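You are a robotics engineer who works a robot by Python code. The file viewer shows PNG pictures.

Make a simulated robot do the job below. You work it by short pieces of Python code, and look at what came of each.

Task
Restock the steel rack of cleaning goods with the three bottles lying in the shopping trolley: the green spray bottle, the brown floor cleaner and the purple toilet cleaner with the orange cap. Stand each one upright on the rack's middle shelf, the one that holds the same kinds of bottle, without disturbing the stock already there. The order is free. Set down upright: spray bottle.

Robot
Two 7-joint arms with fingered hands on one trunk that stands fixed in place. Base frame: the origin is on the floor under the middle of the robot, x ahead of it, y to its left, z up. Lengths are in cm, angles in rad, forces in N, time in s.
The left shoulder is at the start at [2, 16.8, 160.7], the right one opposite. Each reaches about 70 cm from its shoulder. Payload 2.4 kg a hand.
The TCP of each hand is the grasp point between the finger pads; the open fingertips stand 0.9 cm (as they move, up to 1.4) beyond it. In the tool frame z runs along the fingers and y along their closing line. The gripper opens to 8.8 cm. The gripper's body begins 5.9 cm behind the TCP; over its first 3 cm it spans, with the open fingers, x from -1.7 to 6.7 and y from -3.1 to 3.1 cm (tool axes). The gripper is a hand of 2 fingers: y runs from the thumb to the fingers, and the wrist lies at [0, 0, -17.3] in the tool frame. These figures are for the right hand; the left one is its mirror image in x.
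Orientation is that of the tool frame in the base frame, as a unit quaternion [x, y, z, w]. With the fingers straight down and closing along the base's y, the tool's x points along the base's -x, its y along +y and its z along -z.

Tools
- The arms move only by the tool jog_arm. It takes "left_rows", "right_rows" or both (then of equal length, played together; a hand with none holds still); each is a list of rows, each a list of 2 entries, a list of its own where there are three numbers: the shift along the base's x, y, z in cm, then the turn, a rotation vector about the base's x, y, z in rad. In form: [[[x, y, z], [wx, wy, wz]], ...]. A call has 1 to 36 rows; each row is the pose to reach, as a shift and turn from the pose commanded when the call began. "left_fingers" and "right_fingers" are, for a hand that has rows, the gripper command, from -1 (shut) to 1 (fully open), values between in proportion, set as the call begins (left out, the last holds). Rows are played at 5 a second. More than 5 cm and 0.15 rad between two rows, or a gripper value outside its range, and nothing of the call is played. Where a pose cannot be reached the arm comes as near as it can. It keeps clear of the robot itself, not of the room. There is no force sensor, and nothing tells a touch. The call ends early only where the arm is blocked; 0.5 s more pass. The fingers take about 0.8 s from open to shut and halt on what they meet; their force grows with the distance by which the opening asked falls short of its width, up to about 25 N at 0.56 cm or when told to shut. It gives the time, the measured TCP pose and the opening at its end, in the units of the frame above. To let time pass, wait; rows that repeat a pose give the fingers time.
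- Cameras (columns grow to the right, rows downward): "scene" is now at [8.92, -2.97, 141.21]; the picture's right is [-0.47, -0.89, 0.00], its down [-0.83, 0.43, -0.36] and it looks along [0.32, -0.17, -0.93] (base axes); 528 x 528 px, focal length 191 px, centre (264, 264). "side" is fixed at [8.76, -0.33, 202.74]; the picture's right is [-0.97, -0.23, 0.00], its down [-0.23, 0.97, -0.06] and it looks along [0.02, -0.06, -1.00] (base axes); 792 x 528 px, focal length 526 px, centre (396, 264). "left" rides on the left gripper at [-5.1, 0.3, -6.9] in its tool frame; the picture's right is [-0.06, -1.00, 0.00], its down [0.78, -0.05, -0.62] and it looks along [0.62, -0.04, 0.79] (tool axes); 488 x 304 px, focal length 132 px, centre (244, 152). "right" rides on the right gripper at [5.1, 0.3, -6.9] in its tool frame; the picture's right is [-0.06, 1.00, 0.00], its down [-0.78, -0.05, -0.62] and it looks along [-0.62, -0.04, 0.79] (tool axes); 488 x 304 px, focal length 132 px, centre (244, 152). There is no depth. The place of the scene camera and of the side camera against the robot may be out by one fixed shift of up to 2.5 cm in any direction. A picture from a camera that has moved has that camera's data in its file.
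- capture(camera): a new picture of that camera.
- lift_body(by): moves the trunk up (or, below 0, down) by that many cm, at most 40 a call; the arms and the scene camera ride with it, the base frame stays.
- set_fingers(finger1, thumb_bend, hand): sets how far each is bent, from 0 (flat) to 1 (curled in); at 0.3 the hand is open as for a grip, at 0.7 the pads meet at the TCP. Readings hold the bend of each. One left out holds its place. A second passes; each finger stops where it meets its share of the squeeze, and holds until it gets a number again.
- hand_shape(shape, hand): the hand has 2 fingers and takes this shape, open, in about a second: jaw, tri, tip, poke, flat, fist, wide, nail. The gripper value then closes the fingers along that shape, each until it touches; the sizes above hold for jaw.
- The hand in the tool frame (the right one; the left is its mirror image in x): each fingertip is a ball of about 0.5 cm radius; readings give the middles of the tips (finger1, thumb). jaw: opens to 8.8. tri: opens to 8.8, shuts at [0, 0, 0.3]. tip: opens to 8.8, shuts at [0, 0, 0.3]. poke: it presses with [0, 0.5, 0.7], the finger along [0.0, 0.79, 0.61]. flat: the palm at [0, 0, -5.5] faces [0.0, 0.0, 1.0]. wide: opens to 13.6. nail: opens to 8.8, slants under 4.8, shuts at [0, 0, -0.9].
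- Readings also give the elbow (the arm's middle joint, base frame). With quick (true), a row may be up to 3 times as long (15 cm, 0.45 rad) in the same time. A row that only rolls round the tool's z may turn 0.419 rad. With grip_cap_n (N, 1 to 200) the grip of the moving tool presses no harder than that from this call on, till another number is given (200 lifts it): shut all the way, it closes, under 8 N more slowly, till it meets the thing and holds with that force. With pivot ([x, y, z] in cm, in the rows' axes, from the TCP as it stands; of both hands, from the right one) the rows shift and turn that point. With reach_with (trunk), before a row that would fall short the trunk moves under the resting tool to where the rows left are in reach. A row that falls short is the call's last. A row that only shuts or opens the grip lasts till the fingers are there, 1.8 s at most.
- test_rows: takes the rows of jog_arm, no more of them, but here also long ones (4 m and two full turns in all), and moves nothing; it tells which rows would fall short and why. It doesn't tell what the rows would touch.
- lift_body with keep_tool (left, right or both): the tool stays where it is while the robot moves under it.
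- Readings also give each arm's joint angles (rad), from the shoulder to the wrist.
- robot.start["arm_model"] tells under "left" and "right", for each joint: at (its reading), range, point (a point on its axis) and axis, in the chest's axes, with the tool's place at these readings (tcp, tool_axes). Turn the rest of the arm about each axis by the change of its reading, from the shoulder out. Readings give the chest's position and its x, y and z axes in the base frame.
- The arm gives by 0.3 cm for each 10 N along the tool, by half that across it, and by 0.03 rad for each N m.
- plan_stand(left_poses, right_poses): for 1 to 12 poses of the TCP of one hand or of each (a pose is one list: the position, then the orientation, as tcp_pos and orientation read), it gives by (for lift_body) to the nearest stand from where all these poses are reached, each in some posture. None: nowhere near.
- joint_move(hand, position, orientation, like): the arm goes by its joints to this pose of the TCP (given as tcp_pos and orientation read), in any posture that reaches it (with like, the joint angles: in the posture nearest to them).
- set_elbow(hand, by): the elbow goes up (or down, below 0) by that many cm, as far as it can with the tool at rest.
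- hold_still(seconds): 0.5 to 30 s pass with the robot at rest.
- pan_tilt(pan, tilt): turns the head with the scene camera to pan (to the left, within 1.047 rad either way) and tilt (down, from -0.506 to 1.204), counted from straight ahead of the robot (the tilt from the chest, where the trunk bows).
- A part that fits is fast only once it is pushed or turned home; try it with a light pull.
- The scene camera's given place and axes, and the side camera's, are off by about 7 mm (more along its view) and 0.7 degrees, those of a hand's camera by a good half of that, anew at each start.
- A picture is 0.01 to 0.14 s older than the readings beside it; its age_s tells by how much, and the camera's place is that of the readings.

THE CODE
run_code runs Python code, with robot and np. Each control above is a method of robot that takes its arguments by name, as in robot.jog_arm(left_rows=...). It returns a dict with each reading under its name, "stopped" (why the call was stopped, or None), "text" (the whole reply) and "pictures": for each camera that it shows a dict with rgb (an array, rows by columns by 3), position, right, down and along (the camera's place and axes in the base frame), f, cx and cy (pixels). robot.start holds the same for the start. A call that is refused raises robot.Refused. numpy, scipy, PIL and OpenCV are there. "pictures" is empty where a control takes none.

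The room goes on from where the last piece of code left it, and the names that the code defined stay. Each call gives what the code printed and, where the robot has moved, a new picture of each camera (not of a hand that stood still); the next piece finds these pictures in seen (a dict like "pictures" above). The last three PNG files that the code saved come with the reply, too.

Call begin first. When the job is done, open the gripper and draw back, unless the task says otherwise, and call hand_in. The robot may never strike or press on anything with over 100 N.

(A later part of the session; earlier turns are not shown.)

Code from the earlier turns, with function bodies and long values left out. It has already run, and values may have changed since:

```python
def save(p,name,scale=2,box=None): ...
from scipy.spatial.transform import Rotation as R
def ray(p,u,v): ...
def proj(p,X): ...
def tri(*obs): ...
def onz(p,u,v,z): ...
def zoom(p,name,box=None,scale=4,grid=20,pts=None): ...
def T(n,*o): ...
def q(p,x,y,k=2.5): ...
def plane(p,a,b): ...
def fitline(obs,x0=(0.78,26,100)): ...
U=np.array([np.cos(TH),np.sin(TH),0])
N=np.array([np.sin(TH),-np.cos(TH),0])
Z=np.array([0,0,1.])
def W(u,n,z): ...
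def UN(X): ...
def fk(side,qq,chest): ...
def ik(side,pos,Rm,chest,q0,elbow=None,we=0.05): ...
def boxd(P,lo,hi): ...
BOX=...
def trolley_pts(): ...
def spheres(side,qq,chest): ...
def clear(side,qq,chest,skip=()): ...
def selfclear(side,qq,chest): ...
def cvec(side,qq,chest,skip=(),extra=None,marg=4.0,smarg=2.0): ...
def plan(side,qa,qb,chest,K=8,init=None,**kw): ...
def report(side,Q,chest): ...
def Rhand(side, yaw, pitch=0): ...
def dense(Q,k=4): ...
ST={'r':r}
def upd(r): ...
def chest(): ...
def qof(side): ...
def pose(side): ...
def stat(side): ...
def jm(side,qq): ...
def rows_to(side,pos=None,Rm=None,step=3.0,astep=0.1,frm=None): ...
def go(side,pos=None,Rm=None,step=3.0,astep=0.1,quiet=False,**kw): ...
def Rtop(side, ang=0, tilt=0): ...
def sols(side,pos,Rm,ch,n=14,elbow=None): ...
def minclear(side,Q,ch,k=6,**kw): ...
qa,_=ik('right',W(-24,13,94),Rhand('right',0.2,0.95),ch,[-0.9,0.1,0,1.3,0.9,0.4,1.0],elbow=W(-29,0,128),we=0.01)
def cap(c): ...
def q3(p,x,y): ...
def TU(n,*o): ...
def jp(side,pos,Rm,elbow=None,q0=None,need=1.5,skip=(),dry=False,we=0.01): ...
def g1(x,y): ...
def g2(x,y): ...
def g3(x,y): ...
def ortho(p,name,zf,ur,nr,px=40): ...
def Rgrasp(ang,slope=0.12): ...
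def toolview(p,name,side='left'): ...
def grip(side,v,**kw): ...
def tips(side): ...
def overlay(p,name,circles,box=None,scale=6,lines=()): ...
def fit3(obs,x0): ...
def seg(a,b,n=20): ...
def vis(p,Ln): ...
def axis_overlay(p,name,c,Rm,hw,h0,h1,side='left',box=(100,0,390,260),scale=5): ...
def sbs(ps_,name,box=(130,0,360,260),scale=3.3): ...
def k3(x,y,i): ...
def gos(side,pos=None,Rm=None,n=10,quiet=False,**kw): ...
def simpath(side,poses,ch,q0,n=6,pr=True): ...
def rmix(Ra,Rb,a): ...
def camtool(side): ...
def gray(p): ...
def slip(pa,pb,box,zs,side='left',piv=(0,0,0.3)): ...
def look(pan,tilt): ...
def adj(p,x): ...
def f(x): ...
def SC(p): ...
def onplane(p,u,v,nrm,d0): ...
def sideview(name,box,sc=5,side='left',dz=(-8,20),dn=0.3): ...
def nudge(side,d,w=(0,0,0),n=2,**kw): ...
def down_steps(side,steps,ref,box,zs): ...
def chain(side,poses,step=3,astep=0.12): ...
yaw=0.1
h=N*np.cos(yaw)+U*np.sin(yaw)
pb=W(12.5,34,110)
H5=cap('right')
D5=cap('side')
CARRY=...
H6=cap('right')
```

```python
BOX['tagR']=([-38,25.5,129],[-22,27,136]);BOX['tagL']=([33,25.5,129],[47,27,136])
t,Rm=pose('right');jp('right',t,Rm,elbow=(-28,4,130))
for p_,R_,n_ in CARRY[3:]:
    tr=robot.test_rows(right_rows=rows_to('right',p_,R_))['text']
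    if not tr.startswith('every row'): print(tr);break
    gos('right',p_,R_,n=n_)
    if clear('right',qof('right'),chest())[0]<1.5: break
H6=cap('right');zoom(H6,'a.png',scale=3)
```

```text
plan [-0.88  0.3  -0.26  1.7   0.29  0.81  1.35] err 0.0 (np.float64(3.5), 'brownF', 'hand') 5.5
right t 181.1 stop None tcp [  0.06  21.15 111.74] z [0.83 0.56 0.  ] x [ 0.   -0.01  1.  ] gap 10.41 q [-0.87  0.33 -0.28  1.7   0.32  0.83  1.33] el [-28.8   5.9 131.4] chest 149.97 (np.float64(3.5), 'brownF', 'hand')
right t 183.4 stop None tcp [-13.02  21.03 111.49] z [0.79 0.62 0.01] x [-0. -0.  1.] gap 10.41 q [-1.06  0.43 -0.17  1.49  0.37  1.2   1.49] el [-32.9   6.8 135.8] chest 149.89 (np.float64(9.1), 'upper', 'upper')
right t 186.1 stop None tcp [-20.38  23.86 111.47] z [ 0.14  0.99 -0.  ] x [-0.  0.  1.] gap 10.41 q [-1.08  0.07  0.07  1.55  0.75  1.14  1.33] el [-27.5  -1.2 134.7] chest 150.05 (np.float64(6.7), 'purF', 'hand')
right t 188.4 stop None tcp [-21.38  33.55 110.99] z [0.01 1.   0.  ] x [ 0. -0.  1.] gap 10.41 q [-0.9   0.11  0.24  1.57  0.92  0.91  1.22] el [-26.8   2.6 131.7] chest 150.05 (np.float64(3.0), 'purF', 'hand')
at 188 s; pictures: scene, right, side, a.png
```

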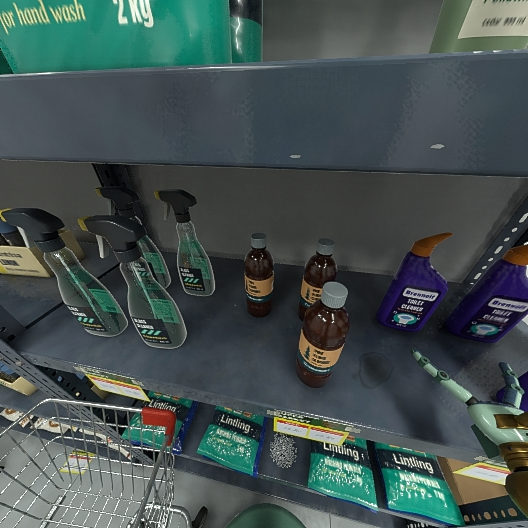

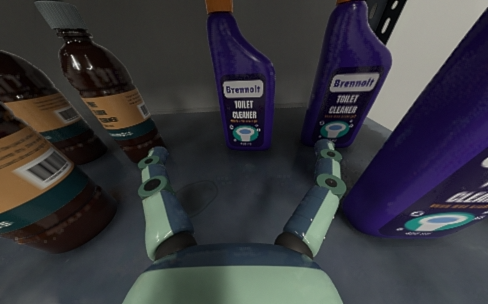

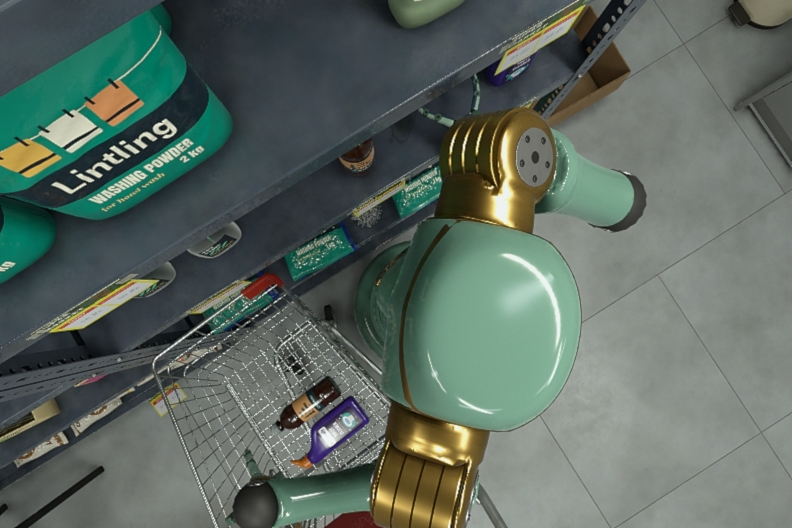

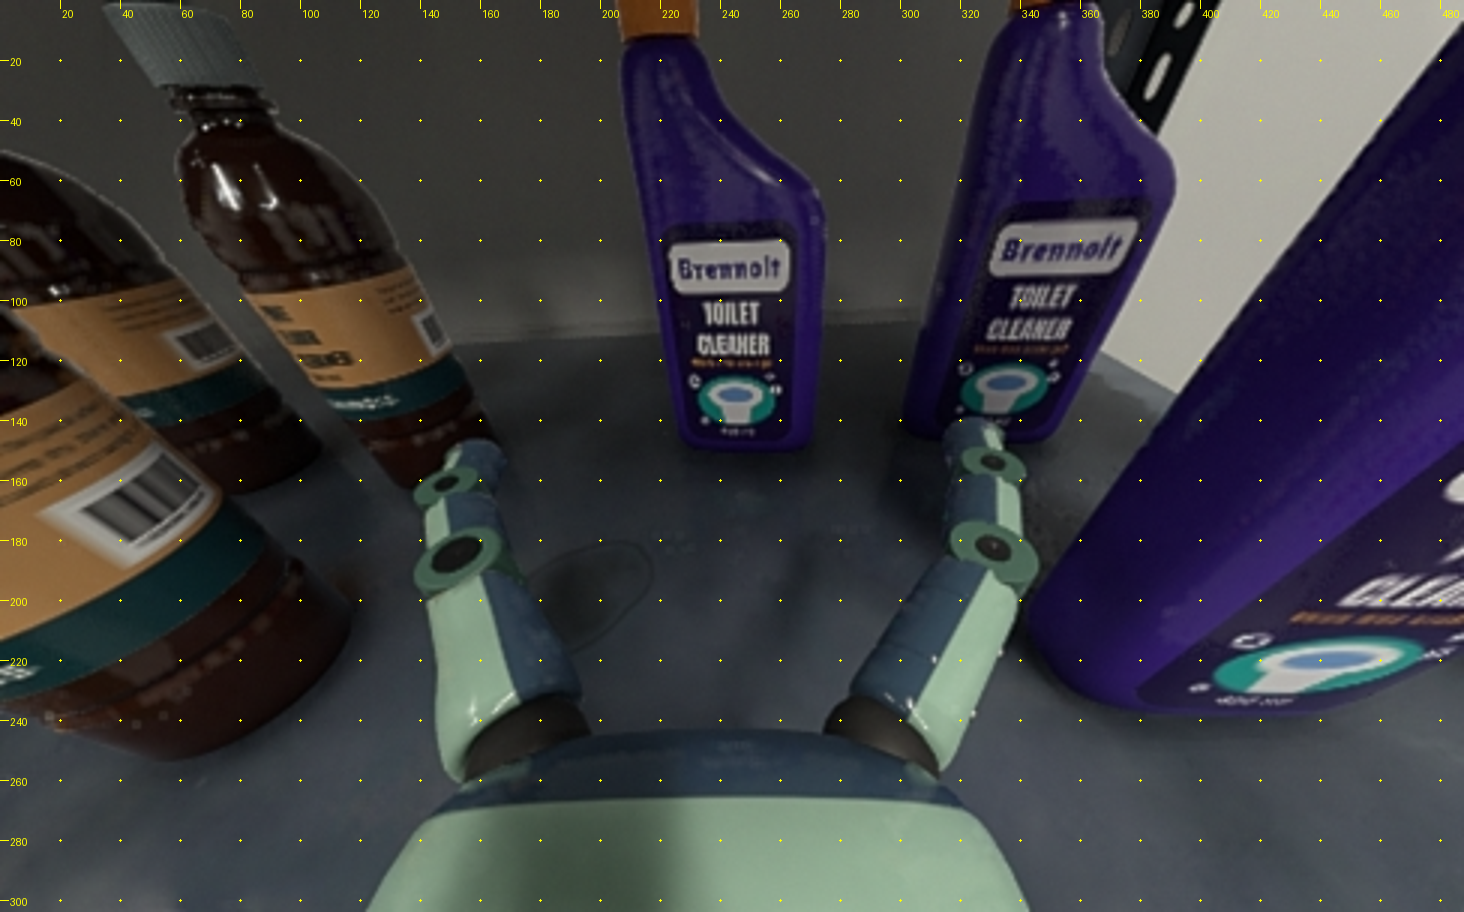

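```python
gos('right',W(-21.3,20,108),Rhand('right',0.1),n=10)
jp('right',W(-24,13,95.3),Rhand('right',0.2,0.95),elbow=(-29,0,135),q0=qa)
look(0.9,1.0)
jp('left',W(40,-12,104),Rtop('left',0.08,0.1),elbow=(26,-26,130),q0=[-0.3,0.7,0,1.7,0.5,-1.2,2.7])
r=upd(robot.lift_body(by=-21));stat('left');stat('right')
Rq=Rgrasp(0.086)
pq=W(37.5,-14.1,58.75)
jp('left',pq-Rq[:,2]*14,Rq,elbow=(28,-22,108),q0=[0.0,0.7,-0.6,1.2,0.8,-0.8,2.5])
G6=cap('left')
ortho(G6,'a.png',lambda u,n:57+0.12*(n+5)+2.7,(24,50),(-24,4))
```

```text
right t 191.5 stop None tcp [-21.34  19.94 108.1 ] z [0.09 1.   0.  ] x [-0. -0.  1.] gap 10.41 q [-0.98  0.01  0.04  1.27  0.71  1.32  1.41] el [-25.7  -1.1 132.9] chest 150.05 (np.float64(8.0), 'mid', 'hand')
 plan [-1.04  0.14 -0.05  1.31  1.06  0.43  1.2 ] err 0.0 (np.float64(4.9), 'tagsM', 'hand') 5.0
right t 192.9 stop None tcp [-24.02  13.02  95.28] z [ 0.12  0.57 -0.81] x [0.16 0.8  0.58] gap 10.41 q [-1.04  0.14 -0.04  1.3   1.03  0.43  1.22] el [-28.9   0.7 134. ] chest 150.05 (np.float64(9.4), 'upper', 'upper')
 plan [-0.45  0.82 -0.04  1.7   0.68 -1.14  2.6 ] err 0.0 (np.float64(23.4), 'trolley', 'hand') 6.2
left t 196.5 stop None tcp [ 39.88 -11.95 103.92] z [ 0.1  -0.01 -0.99] x [-0.99  0.08 -0.1 ] gap 10.15 q [-0.47  0.79  0.01  1.73  0.65 -1.16  2.58] el [ 22.5 -28.2 131.8] chest 150.01 (np.float64(23.3), 'trolley', 'hand')
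left t 199.6 stop None tcp [ 39.85 -12.04  83.18] z [ 0.1  -0.01 -0.99] x [-0.99  0.08 -0.1 ] gap 10.15 q [-0.37  0.35  0.38  1.74  0.4  -1.4   2.15] el [ 15.9 -22.5 105. ] chest 129.07 (np.float64(8.0), 'trolley', 'upper')
right t 199.6 stop None tcp [-24.12  12.96  74.32] z [ 0.11  0.57 -0.81] x [0.16 0.8  0.58] gap 10.41 q [-1.03  0.12 -0.02  1.29  0.96  0.43  1.28] el [-28.    0.3 113.2] chest 129.07 (np.float64(6.3), 'upper', 'upper')
 plan [-0.2   0.91 -0.65  1.14  1.21 -0.52  2.32] err 0.0 (np.float64(5.8), 'trolley', 'hand') 7.6
left t 201.5 stop None tcp [ 37.48 -15.66  72.73] z [-0.    0.12 -0.99] x [-1.    0.09  0.01] gap 10.15 q [-0.21  0.9  -0.61  1.16  1.19 -0.54  2.33] el [ 26.4 -25.6 111.1] chest 129.07 (np.float64(6.9), 'trolley', 'hand')
at 202 s; pictures: scene, right, left, side, a.png
```

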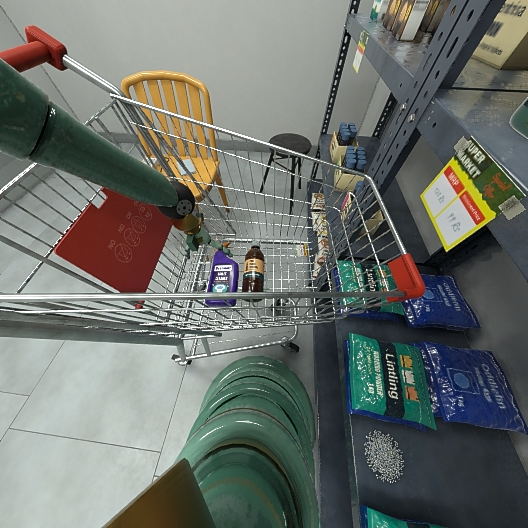

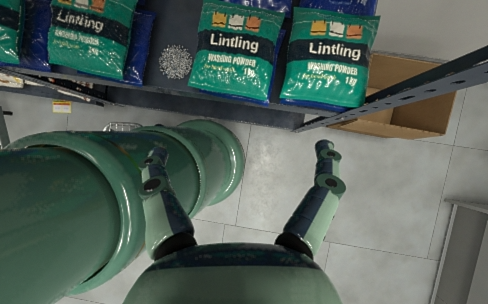

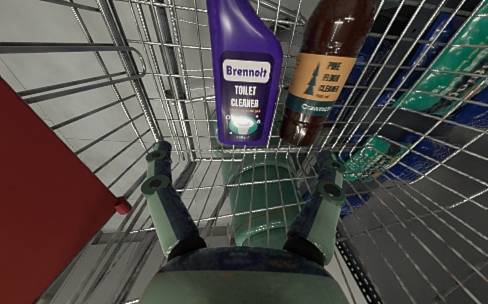

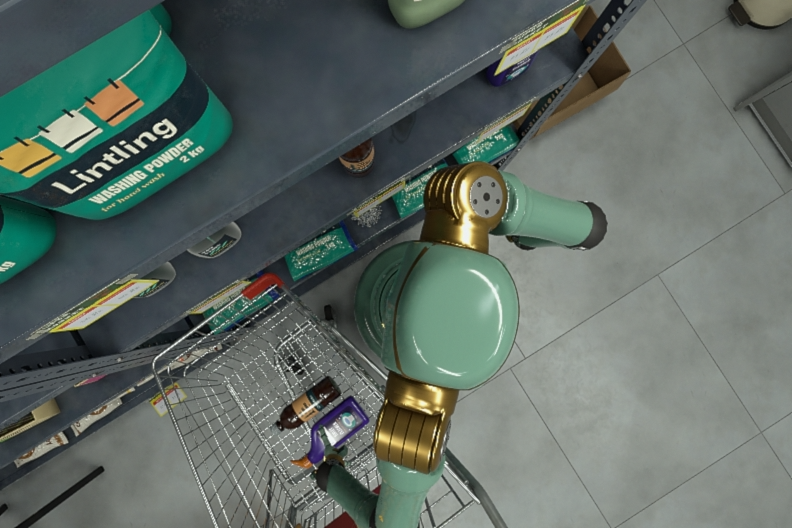

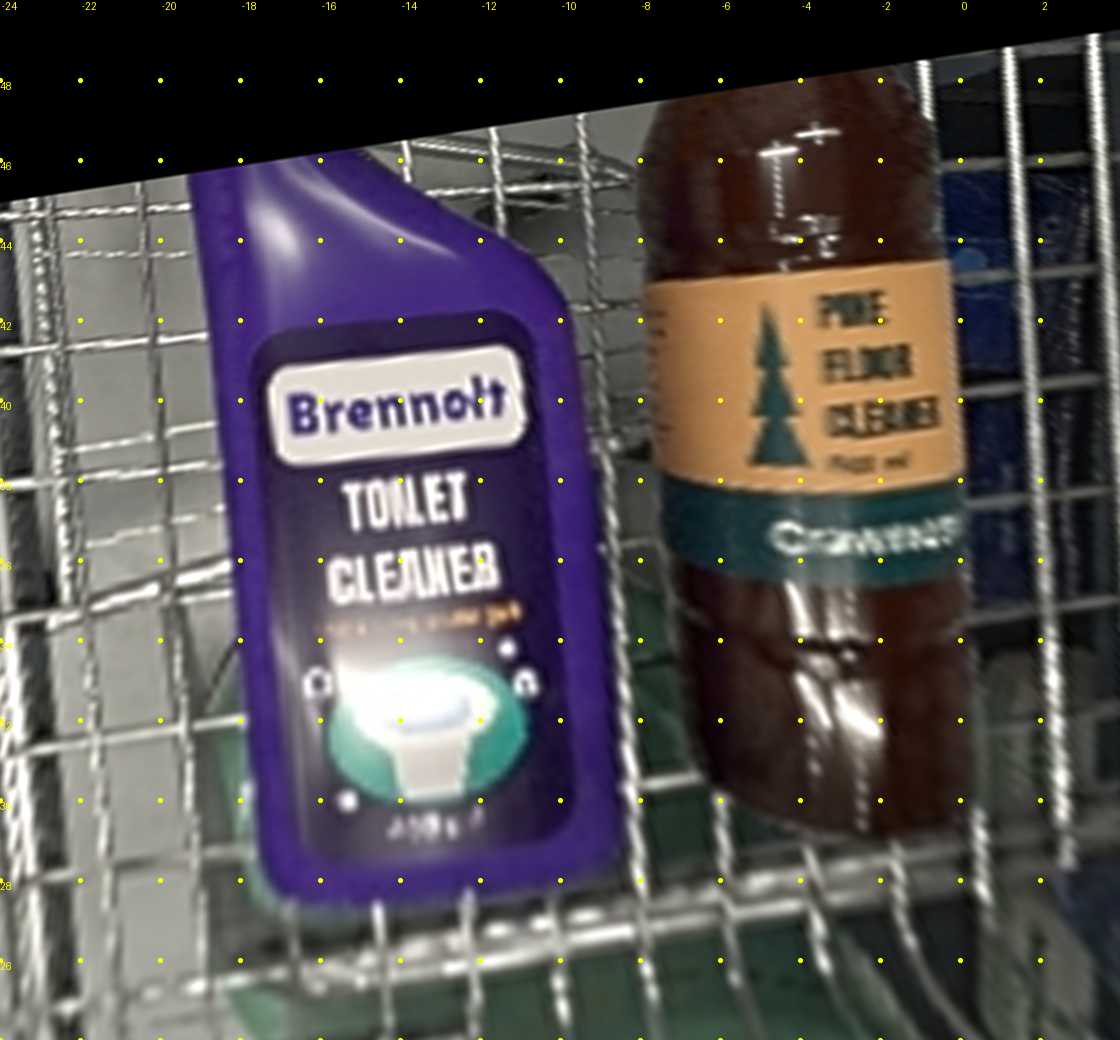

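```python
grip('left',0.40)
pq=W(37.3,-13.97,58.75)
EO=(33,-22,106)
jp('left',pq+Z*8.8-N*0.4,Rq,elbow=EO)
r=upd(robot.lift_body(by=-4.4));stat('left')
jp('left',pq+Z*4.0-N*0.35,Rq,elbow=(33,-20,104),need=0.5)
G7=cap('left')
axis_overlay(G7,'a.png',pq-Z*0.1,Rq,4.45,-8.1,5,box=(100,0,390,260))
print(ST['r']['left_fingertips'],UN(tips('left')))
```

```text
gap 8.61 [[-0.02, 4.65, 0.46], [-0.01, -4.99, 0.19]] [0.32, 0.32] None
 plan [ 0.16  0.75 -1.25  0.7   1.86 -0.32  1.92] err 0.0 (np.float64(4.8), 'trolley', 'hand') 10.7
left t 204.1 stop None tcp [ 37.31 -14.28  67.43] z [-0.    0.12 -0.99] x [-1.    0.09  0.01] gap 9.37 q [ 0.18  0.77 -1.27  0.73  1.84 -0.3   1.96] el [ 28.6 -19.1 108.3] chest 129.07 (np.float64(6.1), 'trolley', 'hand')
left t 205.2 stop None tcp [ 37.15 -14.34  63.11] z [-0.    0.12 -0.99] x [-1.    0.09  0.01] gap 9.37 q [-0.04  0.65 -0.57  0.75  1.29 -0.52  1.97] el [ 25.2 -20.1 102.2] chest 124.62 (np.float64(4.6), 'trolley', 'hand')
 plan [ 0.18  0.73 -1.31  0.63  2.03 -0.32  1.79] err 0.0 (np.float64(2.7), 'trolley', 'hand') 9.7
left t 206.7 stop None tcp [ 37.22 -14.21  62.74] z [-0.    0.12 -0.99] x [-1.    0.09  0.01] gap 9.37 q [ 0.18  0.75 -1.23  0.7   1.85 -0.32  1.92] el [ 28.3 -19.  103.6] chest 124.63 (np.float64(4.6), 'trolley', 'hand')
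DEVIATION 0.17745736415087565 None
[[-0.1, 5.18, 0.19], [0.03, -5.29, 0.05]] [[ 36.86 -19.32  61.94]
 [ 37.65  -8.96  63.32]]
at 207 s; pictures: scene, right, left, side, a.png
```

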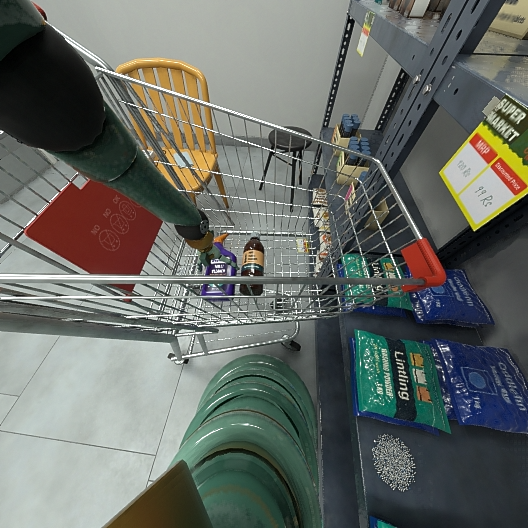

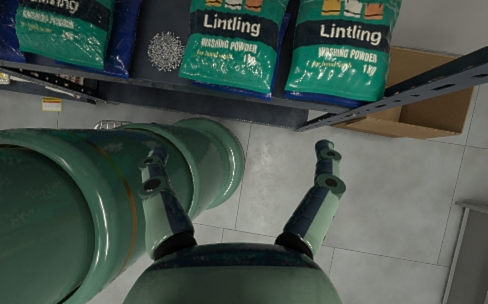

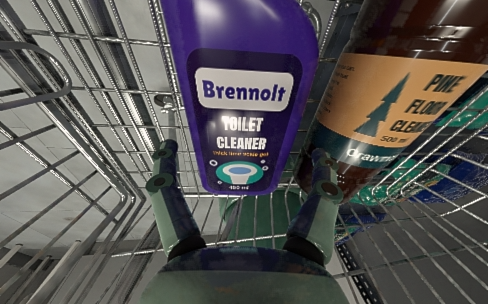

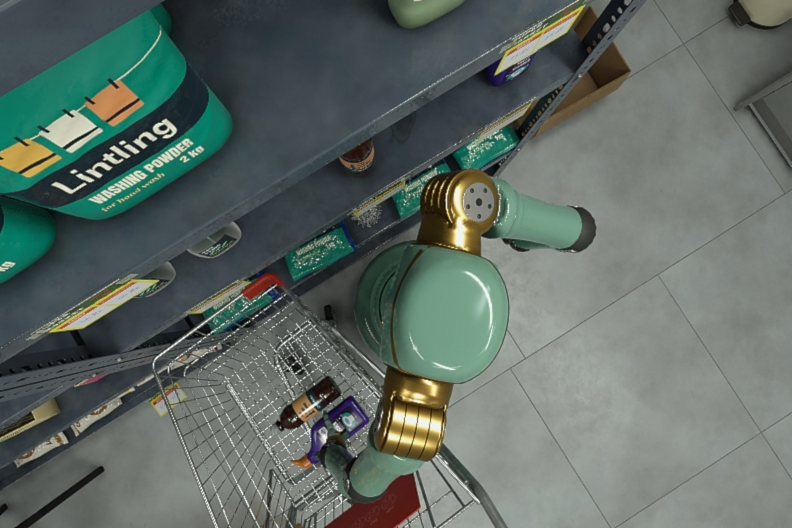

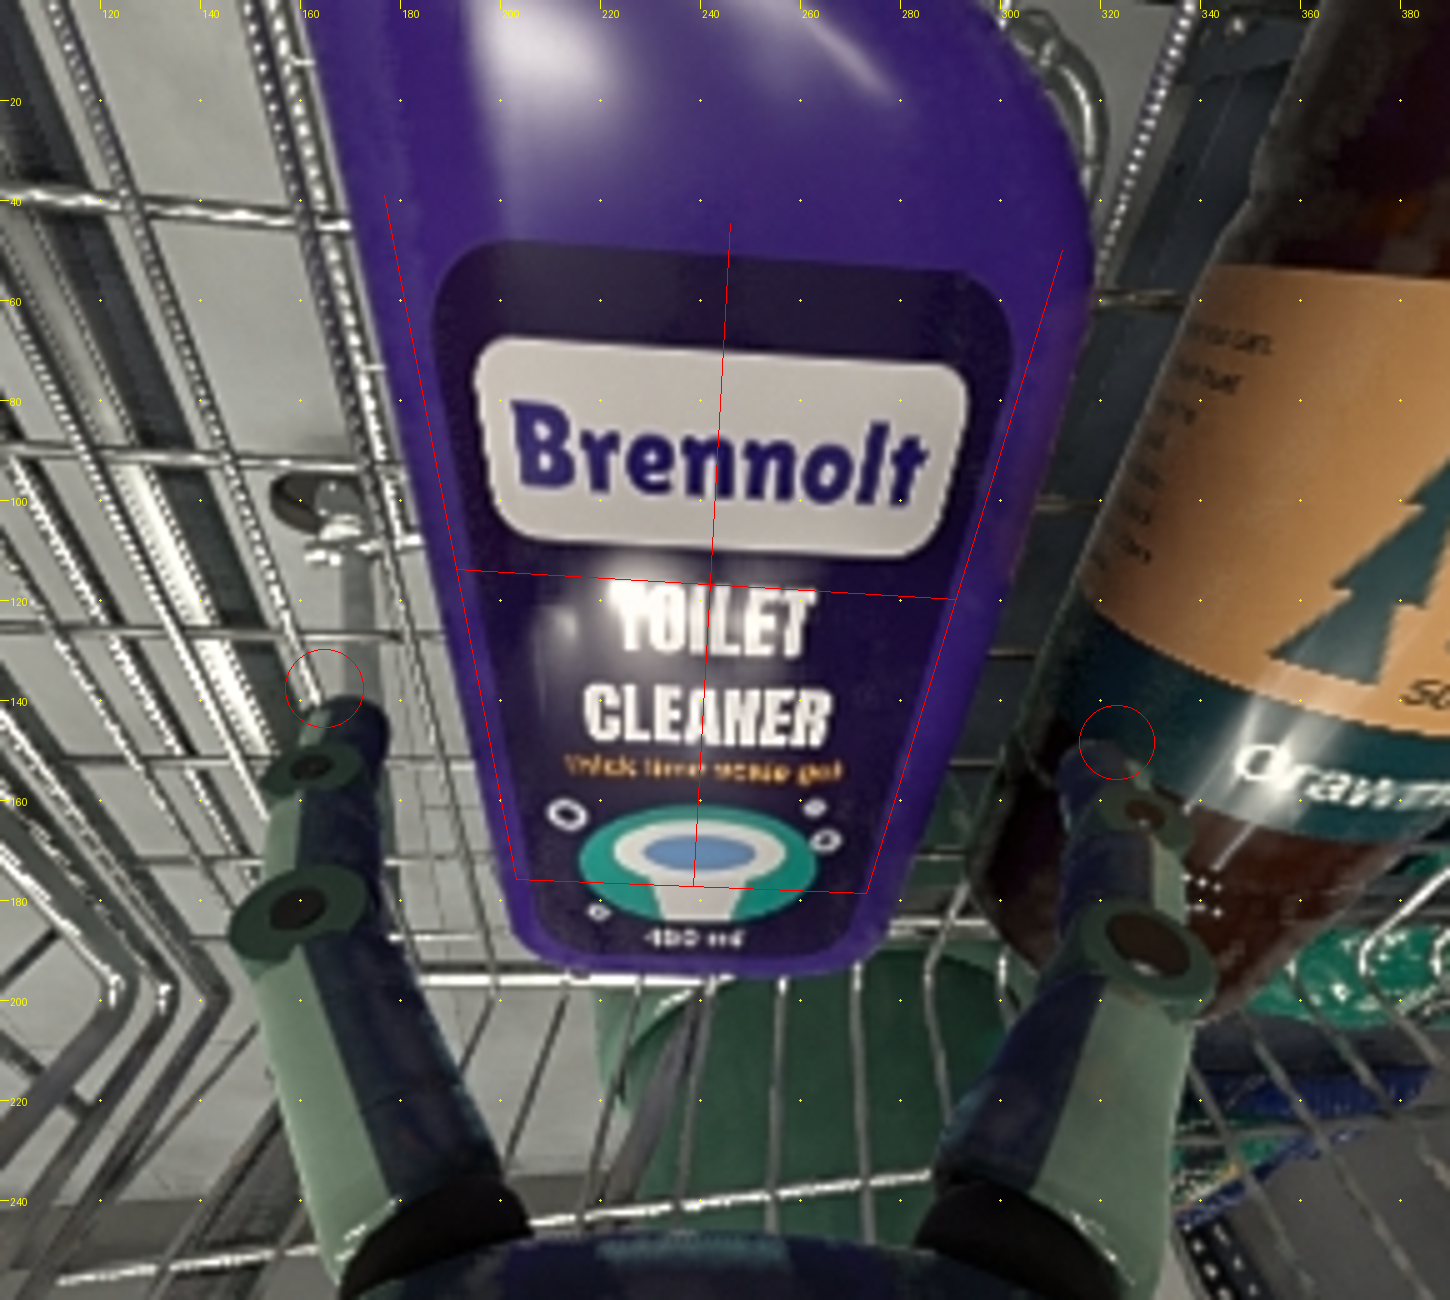

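```python
def g7(x,y): return (G7,100+x/5,y/5)
def o6(x,y):
    u=50-y/40;n=-24+x/40;return (G6,*proj(G6,W(u,n,57+0.12*(n+5)+2.7)))
PL=[TU('ring L',g7(566,814),o6(318,684),g3(408,873)),TU('ring R',g7(825,839),o6(526,683),g3(529,883)),TU('dot BL',g7(598,912),o6(348,800),g3(423,934)),
TU('B',g7(540,445),o6(298,414),g3(393,713)),TU('t',g7(908,466),o6(498,396),g3(520,712)),TU('logo',g7(700,852),g3(468,890))]
gos('left',pq+Z*2.9-N*0.35,Rq,n=3)
r=upd(robot.lift_body(by=-1.5));stat('left')
G8=cap('left')
axis_overlay(G8,'a.png',pq-Z*0.1,Rq,4.45,-8.1,5,box=(100,0,390,260))
print(ST['r']['left_fingertips'],UN(tips('left')))
```

```text
ring L [ 34.43 -16.23  61.58] [0.06 0.07 0.13]
ring R [ 34.37 -11.81  61.94] [0.1  0.07 0.14]
dot BL [ 32.1  -15.63  61.78] [0.05 0.11 0.12]
B [ 40.12 -16.63  61.45] [0.11 0.07 0.16]
t [ 40.44 -12.32  61.63] [0.1  0.03 0.14]
logo [ 34.13 -13.99  62.08] [0.09 0.09]
left t 207.9 stop None tcp [ 37.33 -14.39  61.7 ] z [-0.    0.12 -0.99] x [-1.    0.09  0.01] gap 9.37 q [ 0.17  0.63 -1.09  0.49  1.95 -0.39  1.66] el [ 27.  -16.7 101.9] chest 124.64 (np.float64(4.1), 'trolley', 'hand')
left t 208.8 stop None tcp [ 37.38 -14.38  60.18] z [-0.    0.12 -0.99] x [-1.    0.09  0.01] gap 9.37 q [ 0.06  0.53 -0.41  0.48  1.33 -0.55  1.68] el [ 25.3 -16.8  99.1] chest 123.04 (np.float64(3.5), 'trolley', 'hand')
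[[-0.1, 5.18, 0.19], [0.03, -5.29, 0.05]] [[ 37.01 -19.49  59.39]
 [ 37.82  -9.14  60.75]]
at 209 s; pictures: scene, right, left, side, a.png
```

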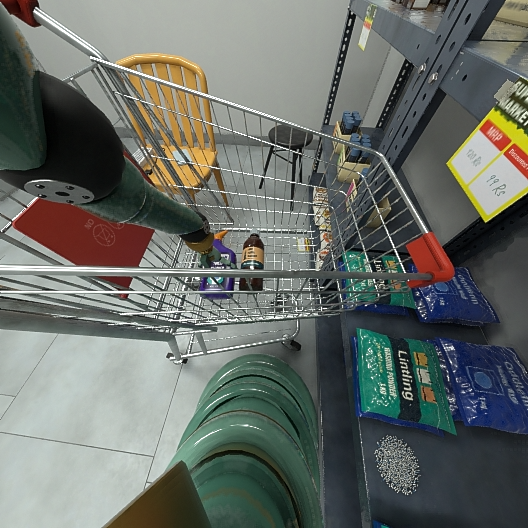

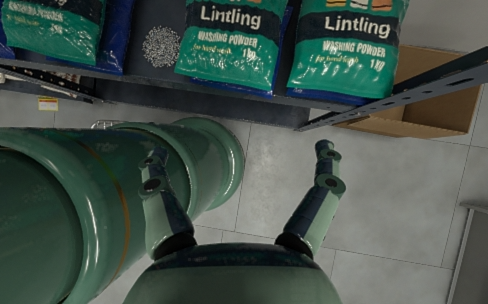

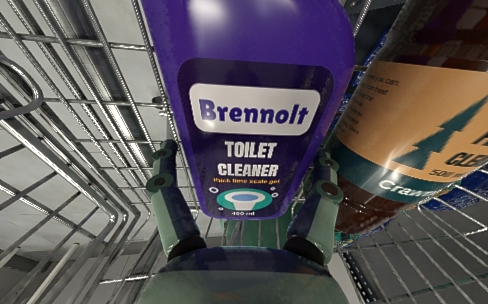

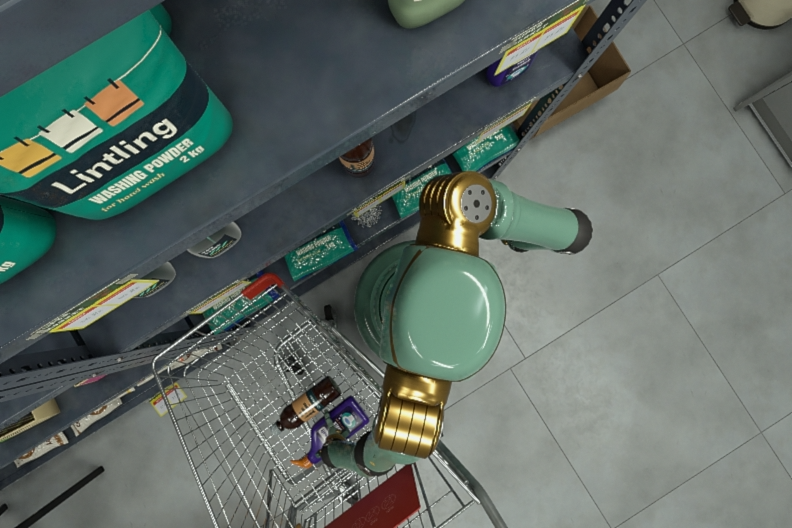

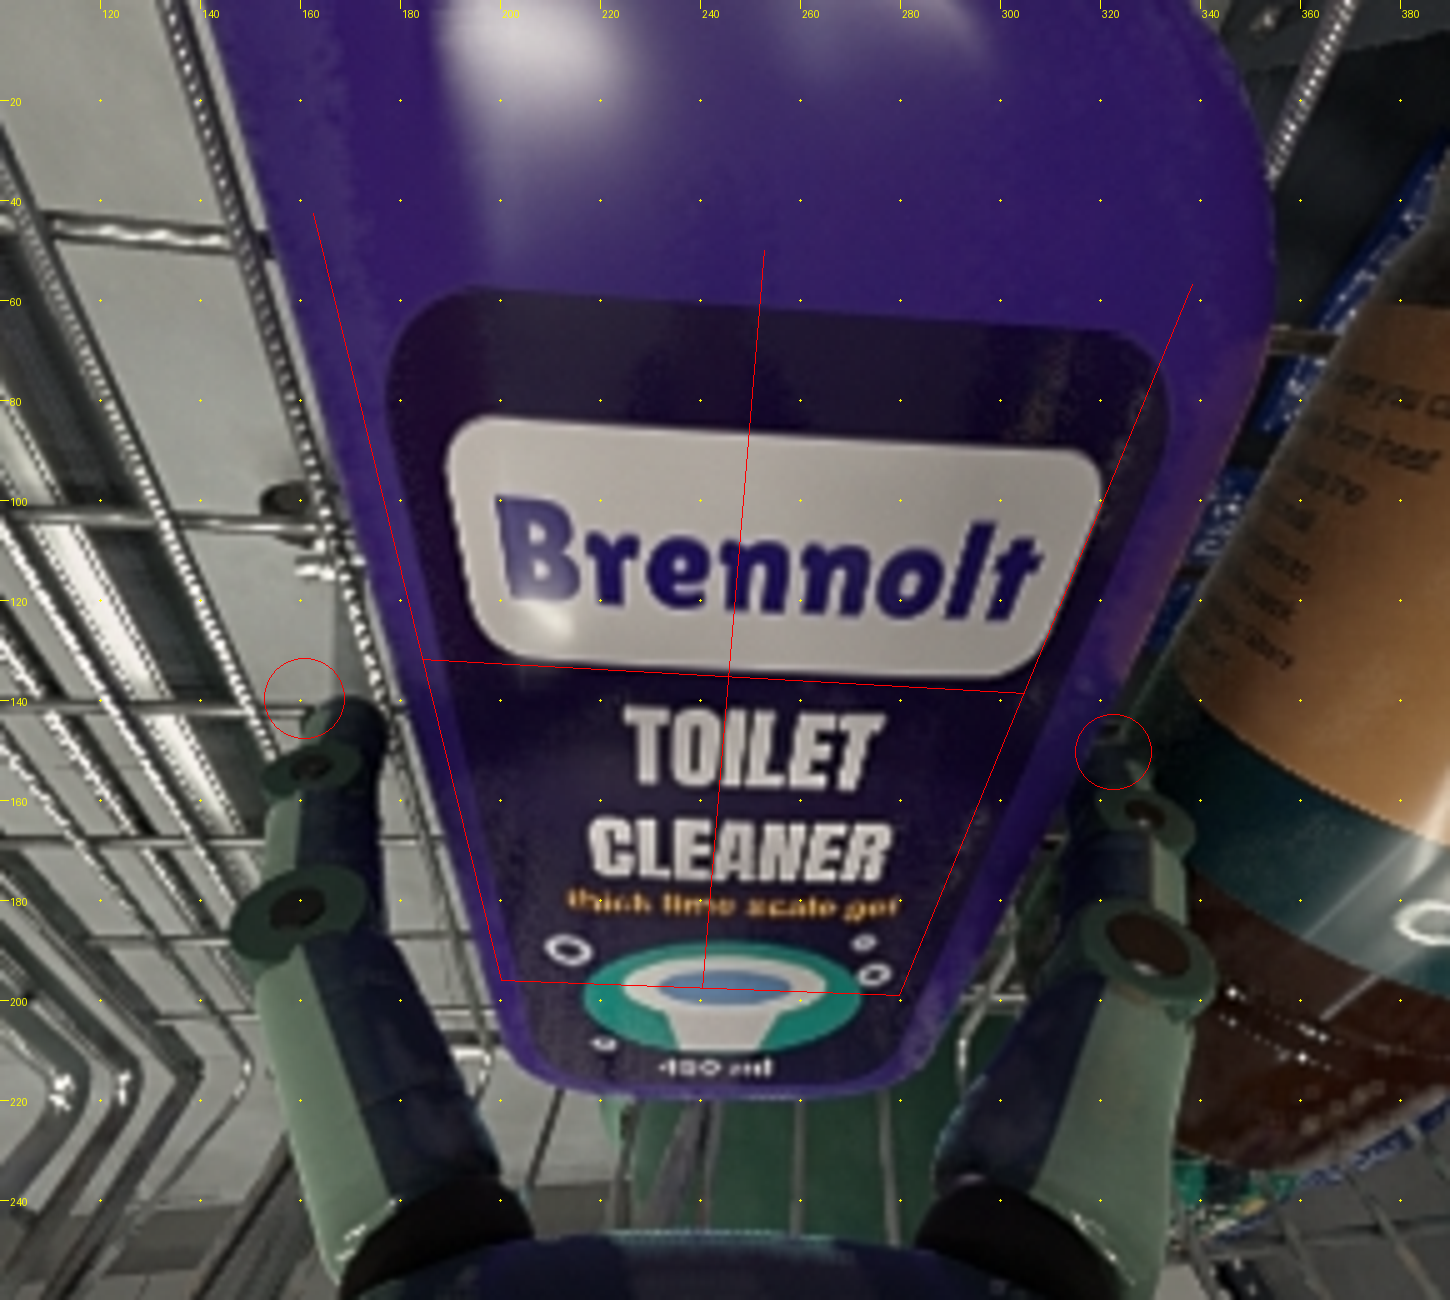

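```python
def g8(x,y): return (G8,100+x/5,y/5)
PL=[TU('ring L',g7(566,814),o6(318,684),g8(568,949)),TU('ring R',g7(825,839),o6(526,683),g8(875,974)),TU('dot BL',g7(598,912),o6(348,800),g8(604,1043)),
TU('B',g7(540,445),o6(298,414),g8(538,552)),TU('t',g7(908,466),o6(498,396),g8(1018,575)),TU('logo',g7(700,852),g8(725,987))]
TU('ring L side stereo',g3(408,873),g2(211,849),g1(612,462))
TU('B side stereo',g3(393,713),g2(166,686))
TU('wire',g7(249,620),g8(180,630))
for p in (G7,G8):
    print(UN(p['position']))
# silhouette rays in the bottle cross-section (y,z about pq)
for nm,o in (('G7L',g7(430,560)),('G7R',g7(1012,560)),('G8L',g8(367,580)),('G8R',g8(1165,580)),('G3L',g3(356,760)),('G3R',g3(594,760)),('G2L',g2(163,760)),('G6L',o6(230,520)),('G6R',o6(596,500))):
    o_,d=ray(*o);a=Rq.T@(o_-pq);b=Rq.T@d
    print(nm,'y at z=-2,-1,0:',[round(float(a[1]+b[1]*(zz-a[2])/b[2]),2) for zz in(-2,-1,0)])
```

```text
ring L [ 34.15 -16.22  61.2 ] [0.12 0.03 0.11]
ring R [ 34.16 -11.71  61.7 ] [0.1  0.02 0.08]
dot BL [ 31.65 -15.59  61.3 ] [0.13 0.03 0.11]
B [ 39.95 -16.58  61.09] [0.08 0.1  0.15]
t [ 40.43 -12.39  61.87] [0.05 0.01 0.04]
logo [ 33.1  -13.76  61.15] [0.08 0.08]
ring L side stereo [ 34.35 -16.23  60.63] [0.2  0.05 0.15]
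B side stereo [ 40.16 -16.82  60.41] [0.05 0.05]
wire [ 33.07 -25.01  52.43] [0.61 0.61]
[ 42.16 -15.85  69.67]
[ 42.34 -15.85  66.91]
G7L y at z=-2,-1,0: [4.0, 4.42, 4.85]
G7R y at z=-2,-1,0: [-4.19, -4.67, -5.15]
G8L y at z=-2,-1,0: [3.83, 4.36, 4.89]
G8R y at z=-2,-1,0: [-4.16, -4.89, -5.62]
G3L y at z=-2,-1,0: [3.93, 4.34, 4.75]
G3R y at z=-2,-1,0: [-4.71, -4.64, -4.57]
G2L y at z=-2,-1,0: [3.27, 4.34, 5.4]
G6L y at z=-2,-1,0: [3.94, 4.13, 4.31]
G6R y at z=-2,-1,0: [-4.35, -4.6, -4.86]
at 209 s; pictures: none, as the robot has not moved
```

```python
r=upd(robot.set_elbow(hand='left',by=2));stat('left')
r=upd(robot.lift_body(by=-1.6));stat('left') if False else None
```

```text
left t 210.4 stop None tcp [ 37.4  -14.33  60.23] z [-0.    0.12 -0.99] x [-1.    0.08  0.01] gap 9.37 q [ 0.26  0.66 -1.45  0.5   2.38 -0.32  1.53] el [ 28.  -16.3 100.6] chest 123.05 (np.float64(3.7), 'trolley', 'hand')
at 211 s; pictures: scene, right, left, side
```

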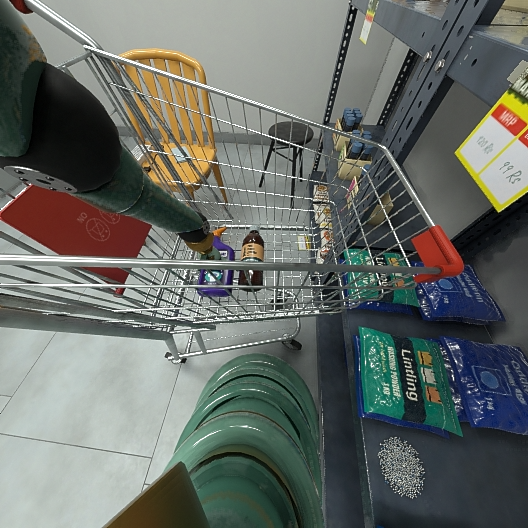

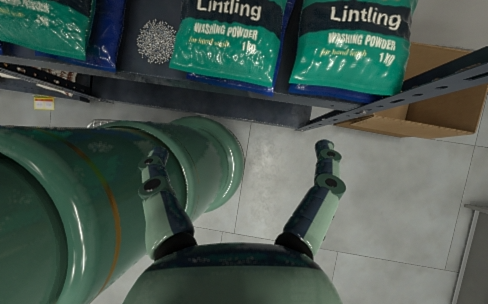

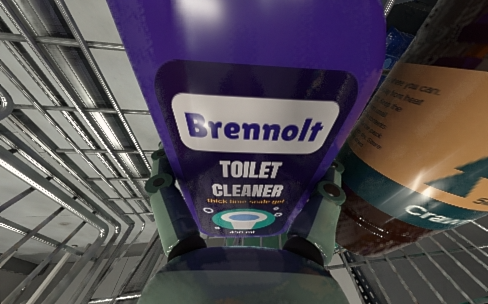

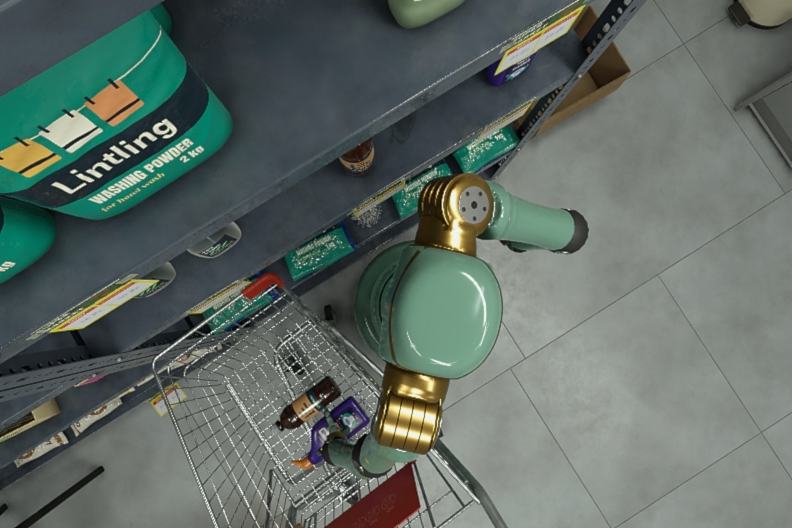

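```python
stat('left');print(ST['r']['left_fingertips'],ST['r']['left_bend'])
G9=cap('left')
axis_overlay(G9,'a.png',pq+Z*0.4,Rq,4.45,-8.1,5,box=(100,0,390,260))
overlay(G9,'b.png',[(X,0.1) for X in PL],(100,0,390,260),5)
```

```text
left t 211.4 stop None tcp [ 37.34 -14.27  58.65] z [-0.    0.12 -0.99] x [-1.    0.09  0.01] gap 9.66 q [ 0.09  0.59 -0.68  0.51  1.55 -0.48  1.71] el [ 25.7 -17.1  98. ] chest 121.6 (np.float64(3.0), 'trolley', 'hand')
[[-0.05, 5.27, 0.08], [-0.01, -5.55, -0.07]] [0.25, 0.12]
at 211 s; pictures: a.png, b.png
```

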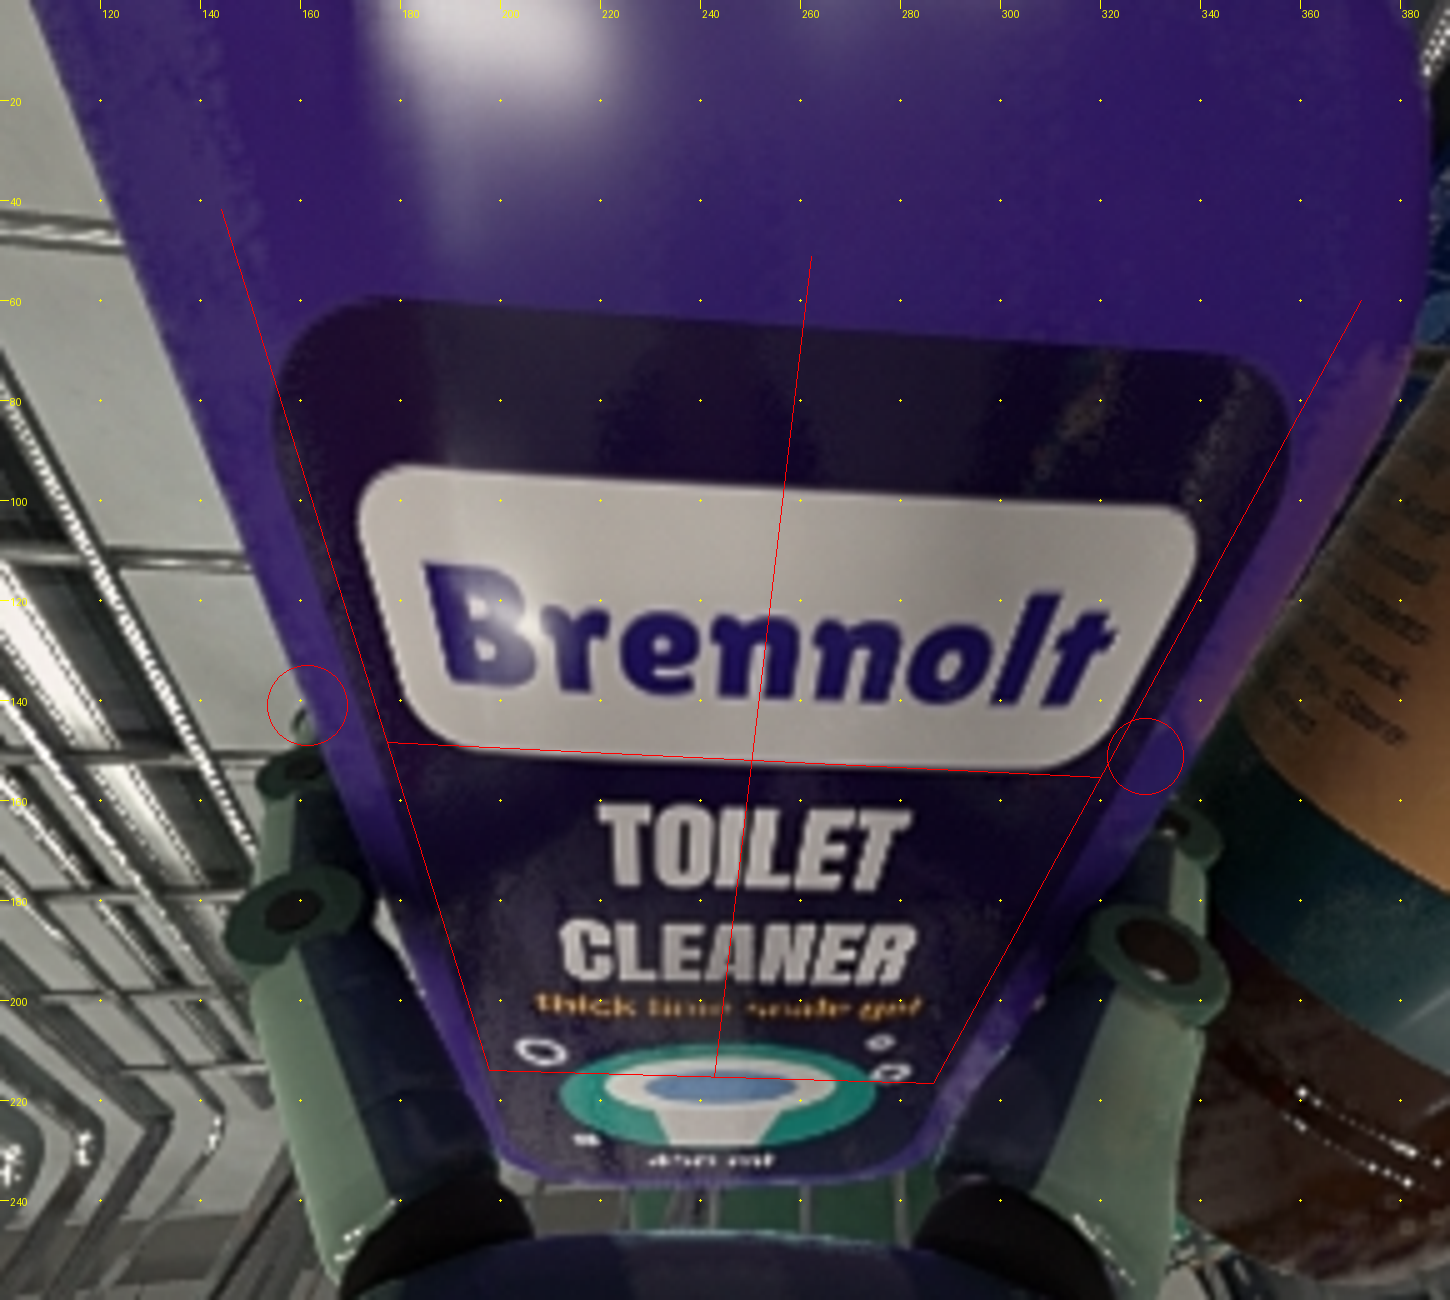

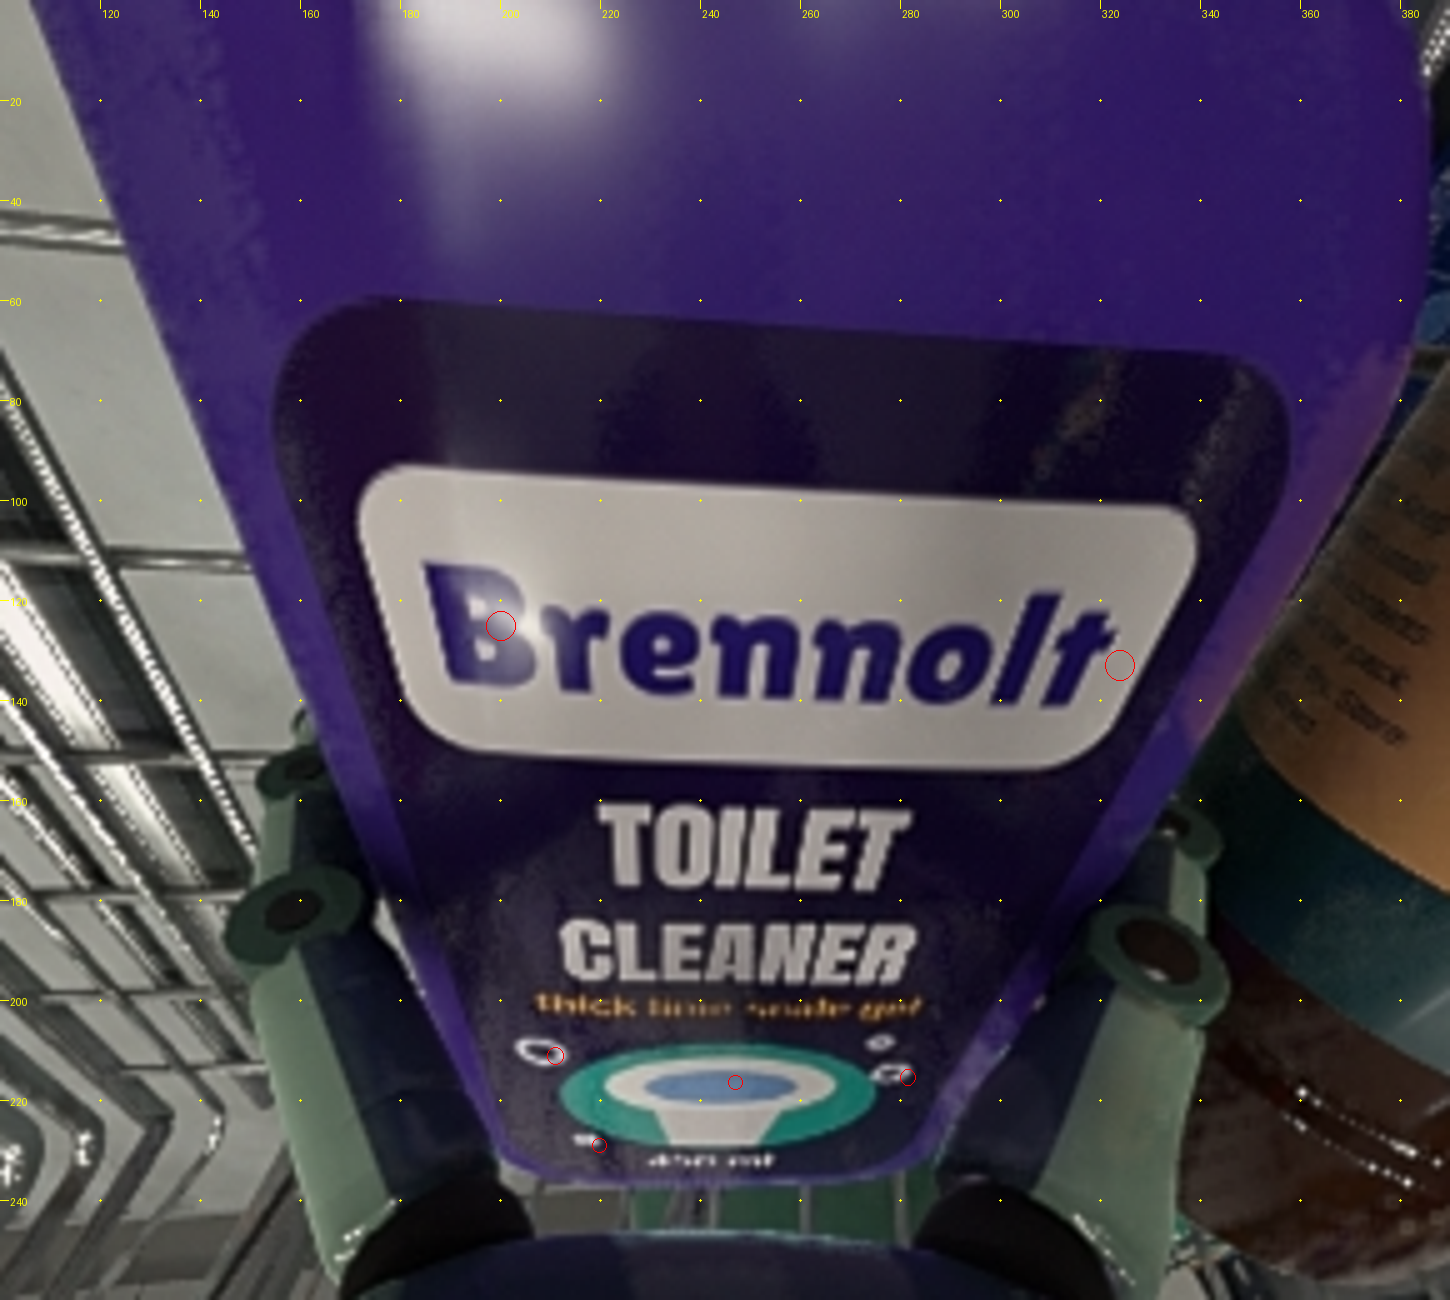

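```python
pq2=W(37.35,-14.15,59.4)
go('left',pq2,Rq,step=0.5)
r=grip('left',-1);stat('left')
for i in range(2):
    r=upd(robot.hold_still(seconds=0.6));print(r['left_finger_gap'],r['left_fingertips'],r['left_bend'])
P1=cap('left');zoom(P1,'a.png',(100,0,390,260),5)
```

```text
left t 212.4 stop None tcp [ 37.39 -14.35  59.25] z [ 0.01  0.12 -0.99] x [-1.    0.09  0.01] gap 9.3 q [ 0.04  0.66 -0.73  0.66  1.47 -0.45  1.9 ] el [ 26.2 -18.9  99. ] chest 121.59 (np.float64(3.4), 'trolley', 'hand')
gap 8.47 [[0.04, 4.9, 0.3], [0.0, -4.56, 0.34]] [0.3, 0.32] None
left t 213.3 stop None tcp [ 37.38 -14.33  59.3 ] z [ 0.01  0.12 -0.99] x [-1.    0.09  0.  ] gap 8.47 q [ 0.04  0.66 -0.73  0.67  1.47 -0.45  1.9 ] el [ 26.3 -18.9  98.9] chest 121.6 (np.float64(3.5), 'trolley', 'hand')
8.35 [[0.04, 4.9, 0.3], [0.05, -4.52, 0.44]] [0.31, 0.33]
8.23 [[-0.02, 4.77, 0.3], [0.05, -4.52, 0.44]] [0.32, 0.33]
at 214 s; pictures: scene, left, side, a.png
```

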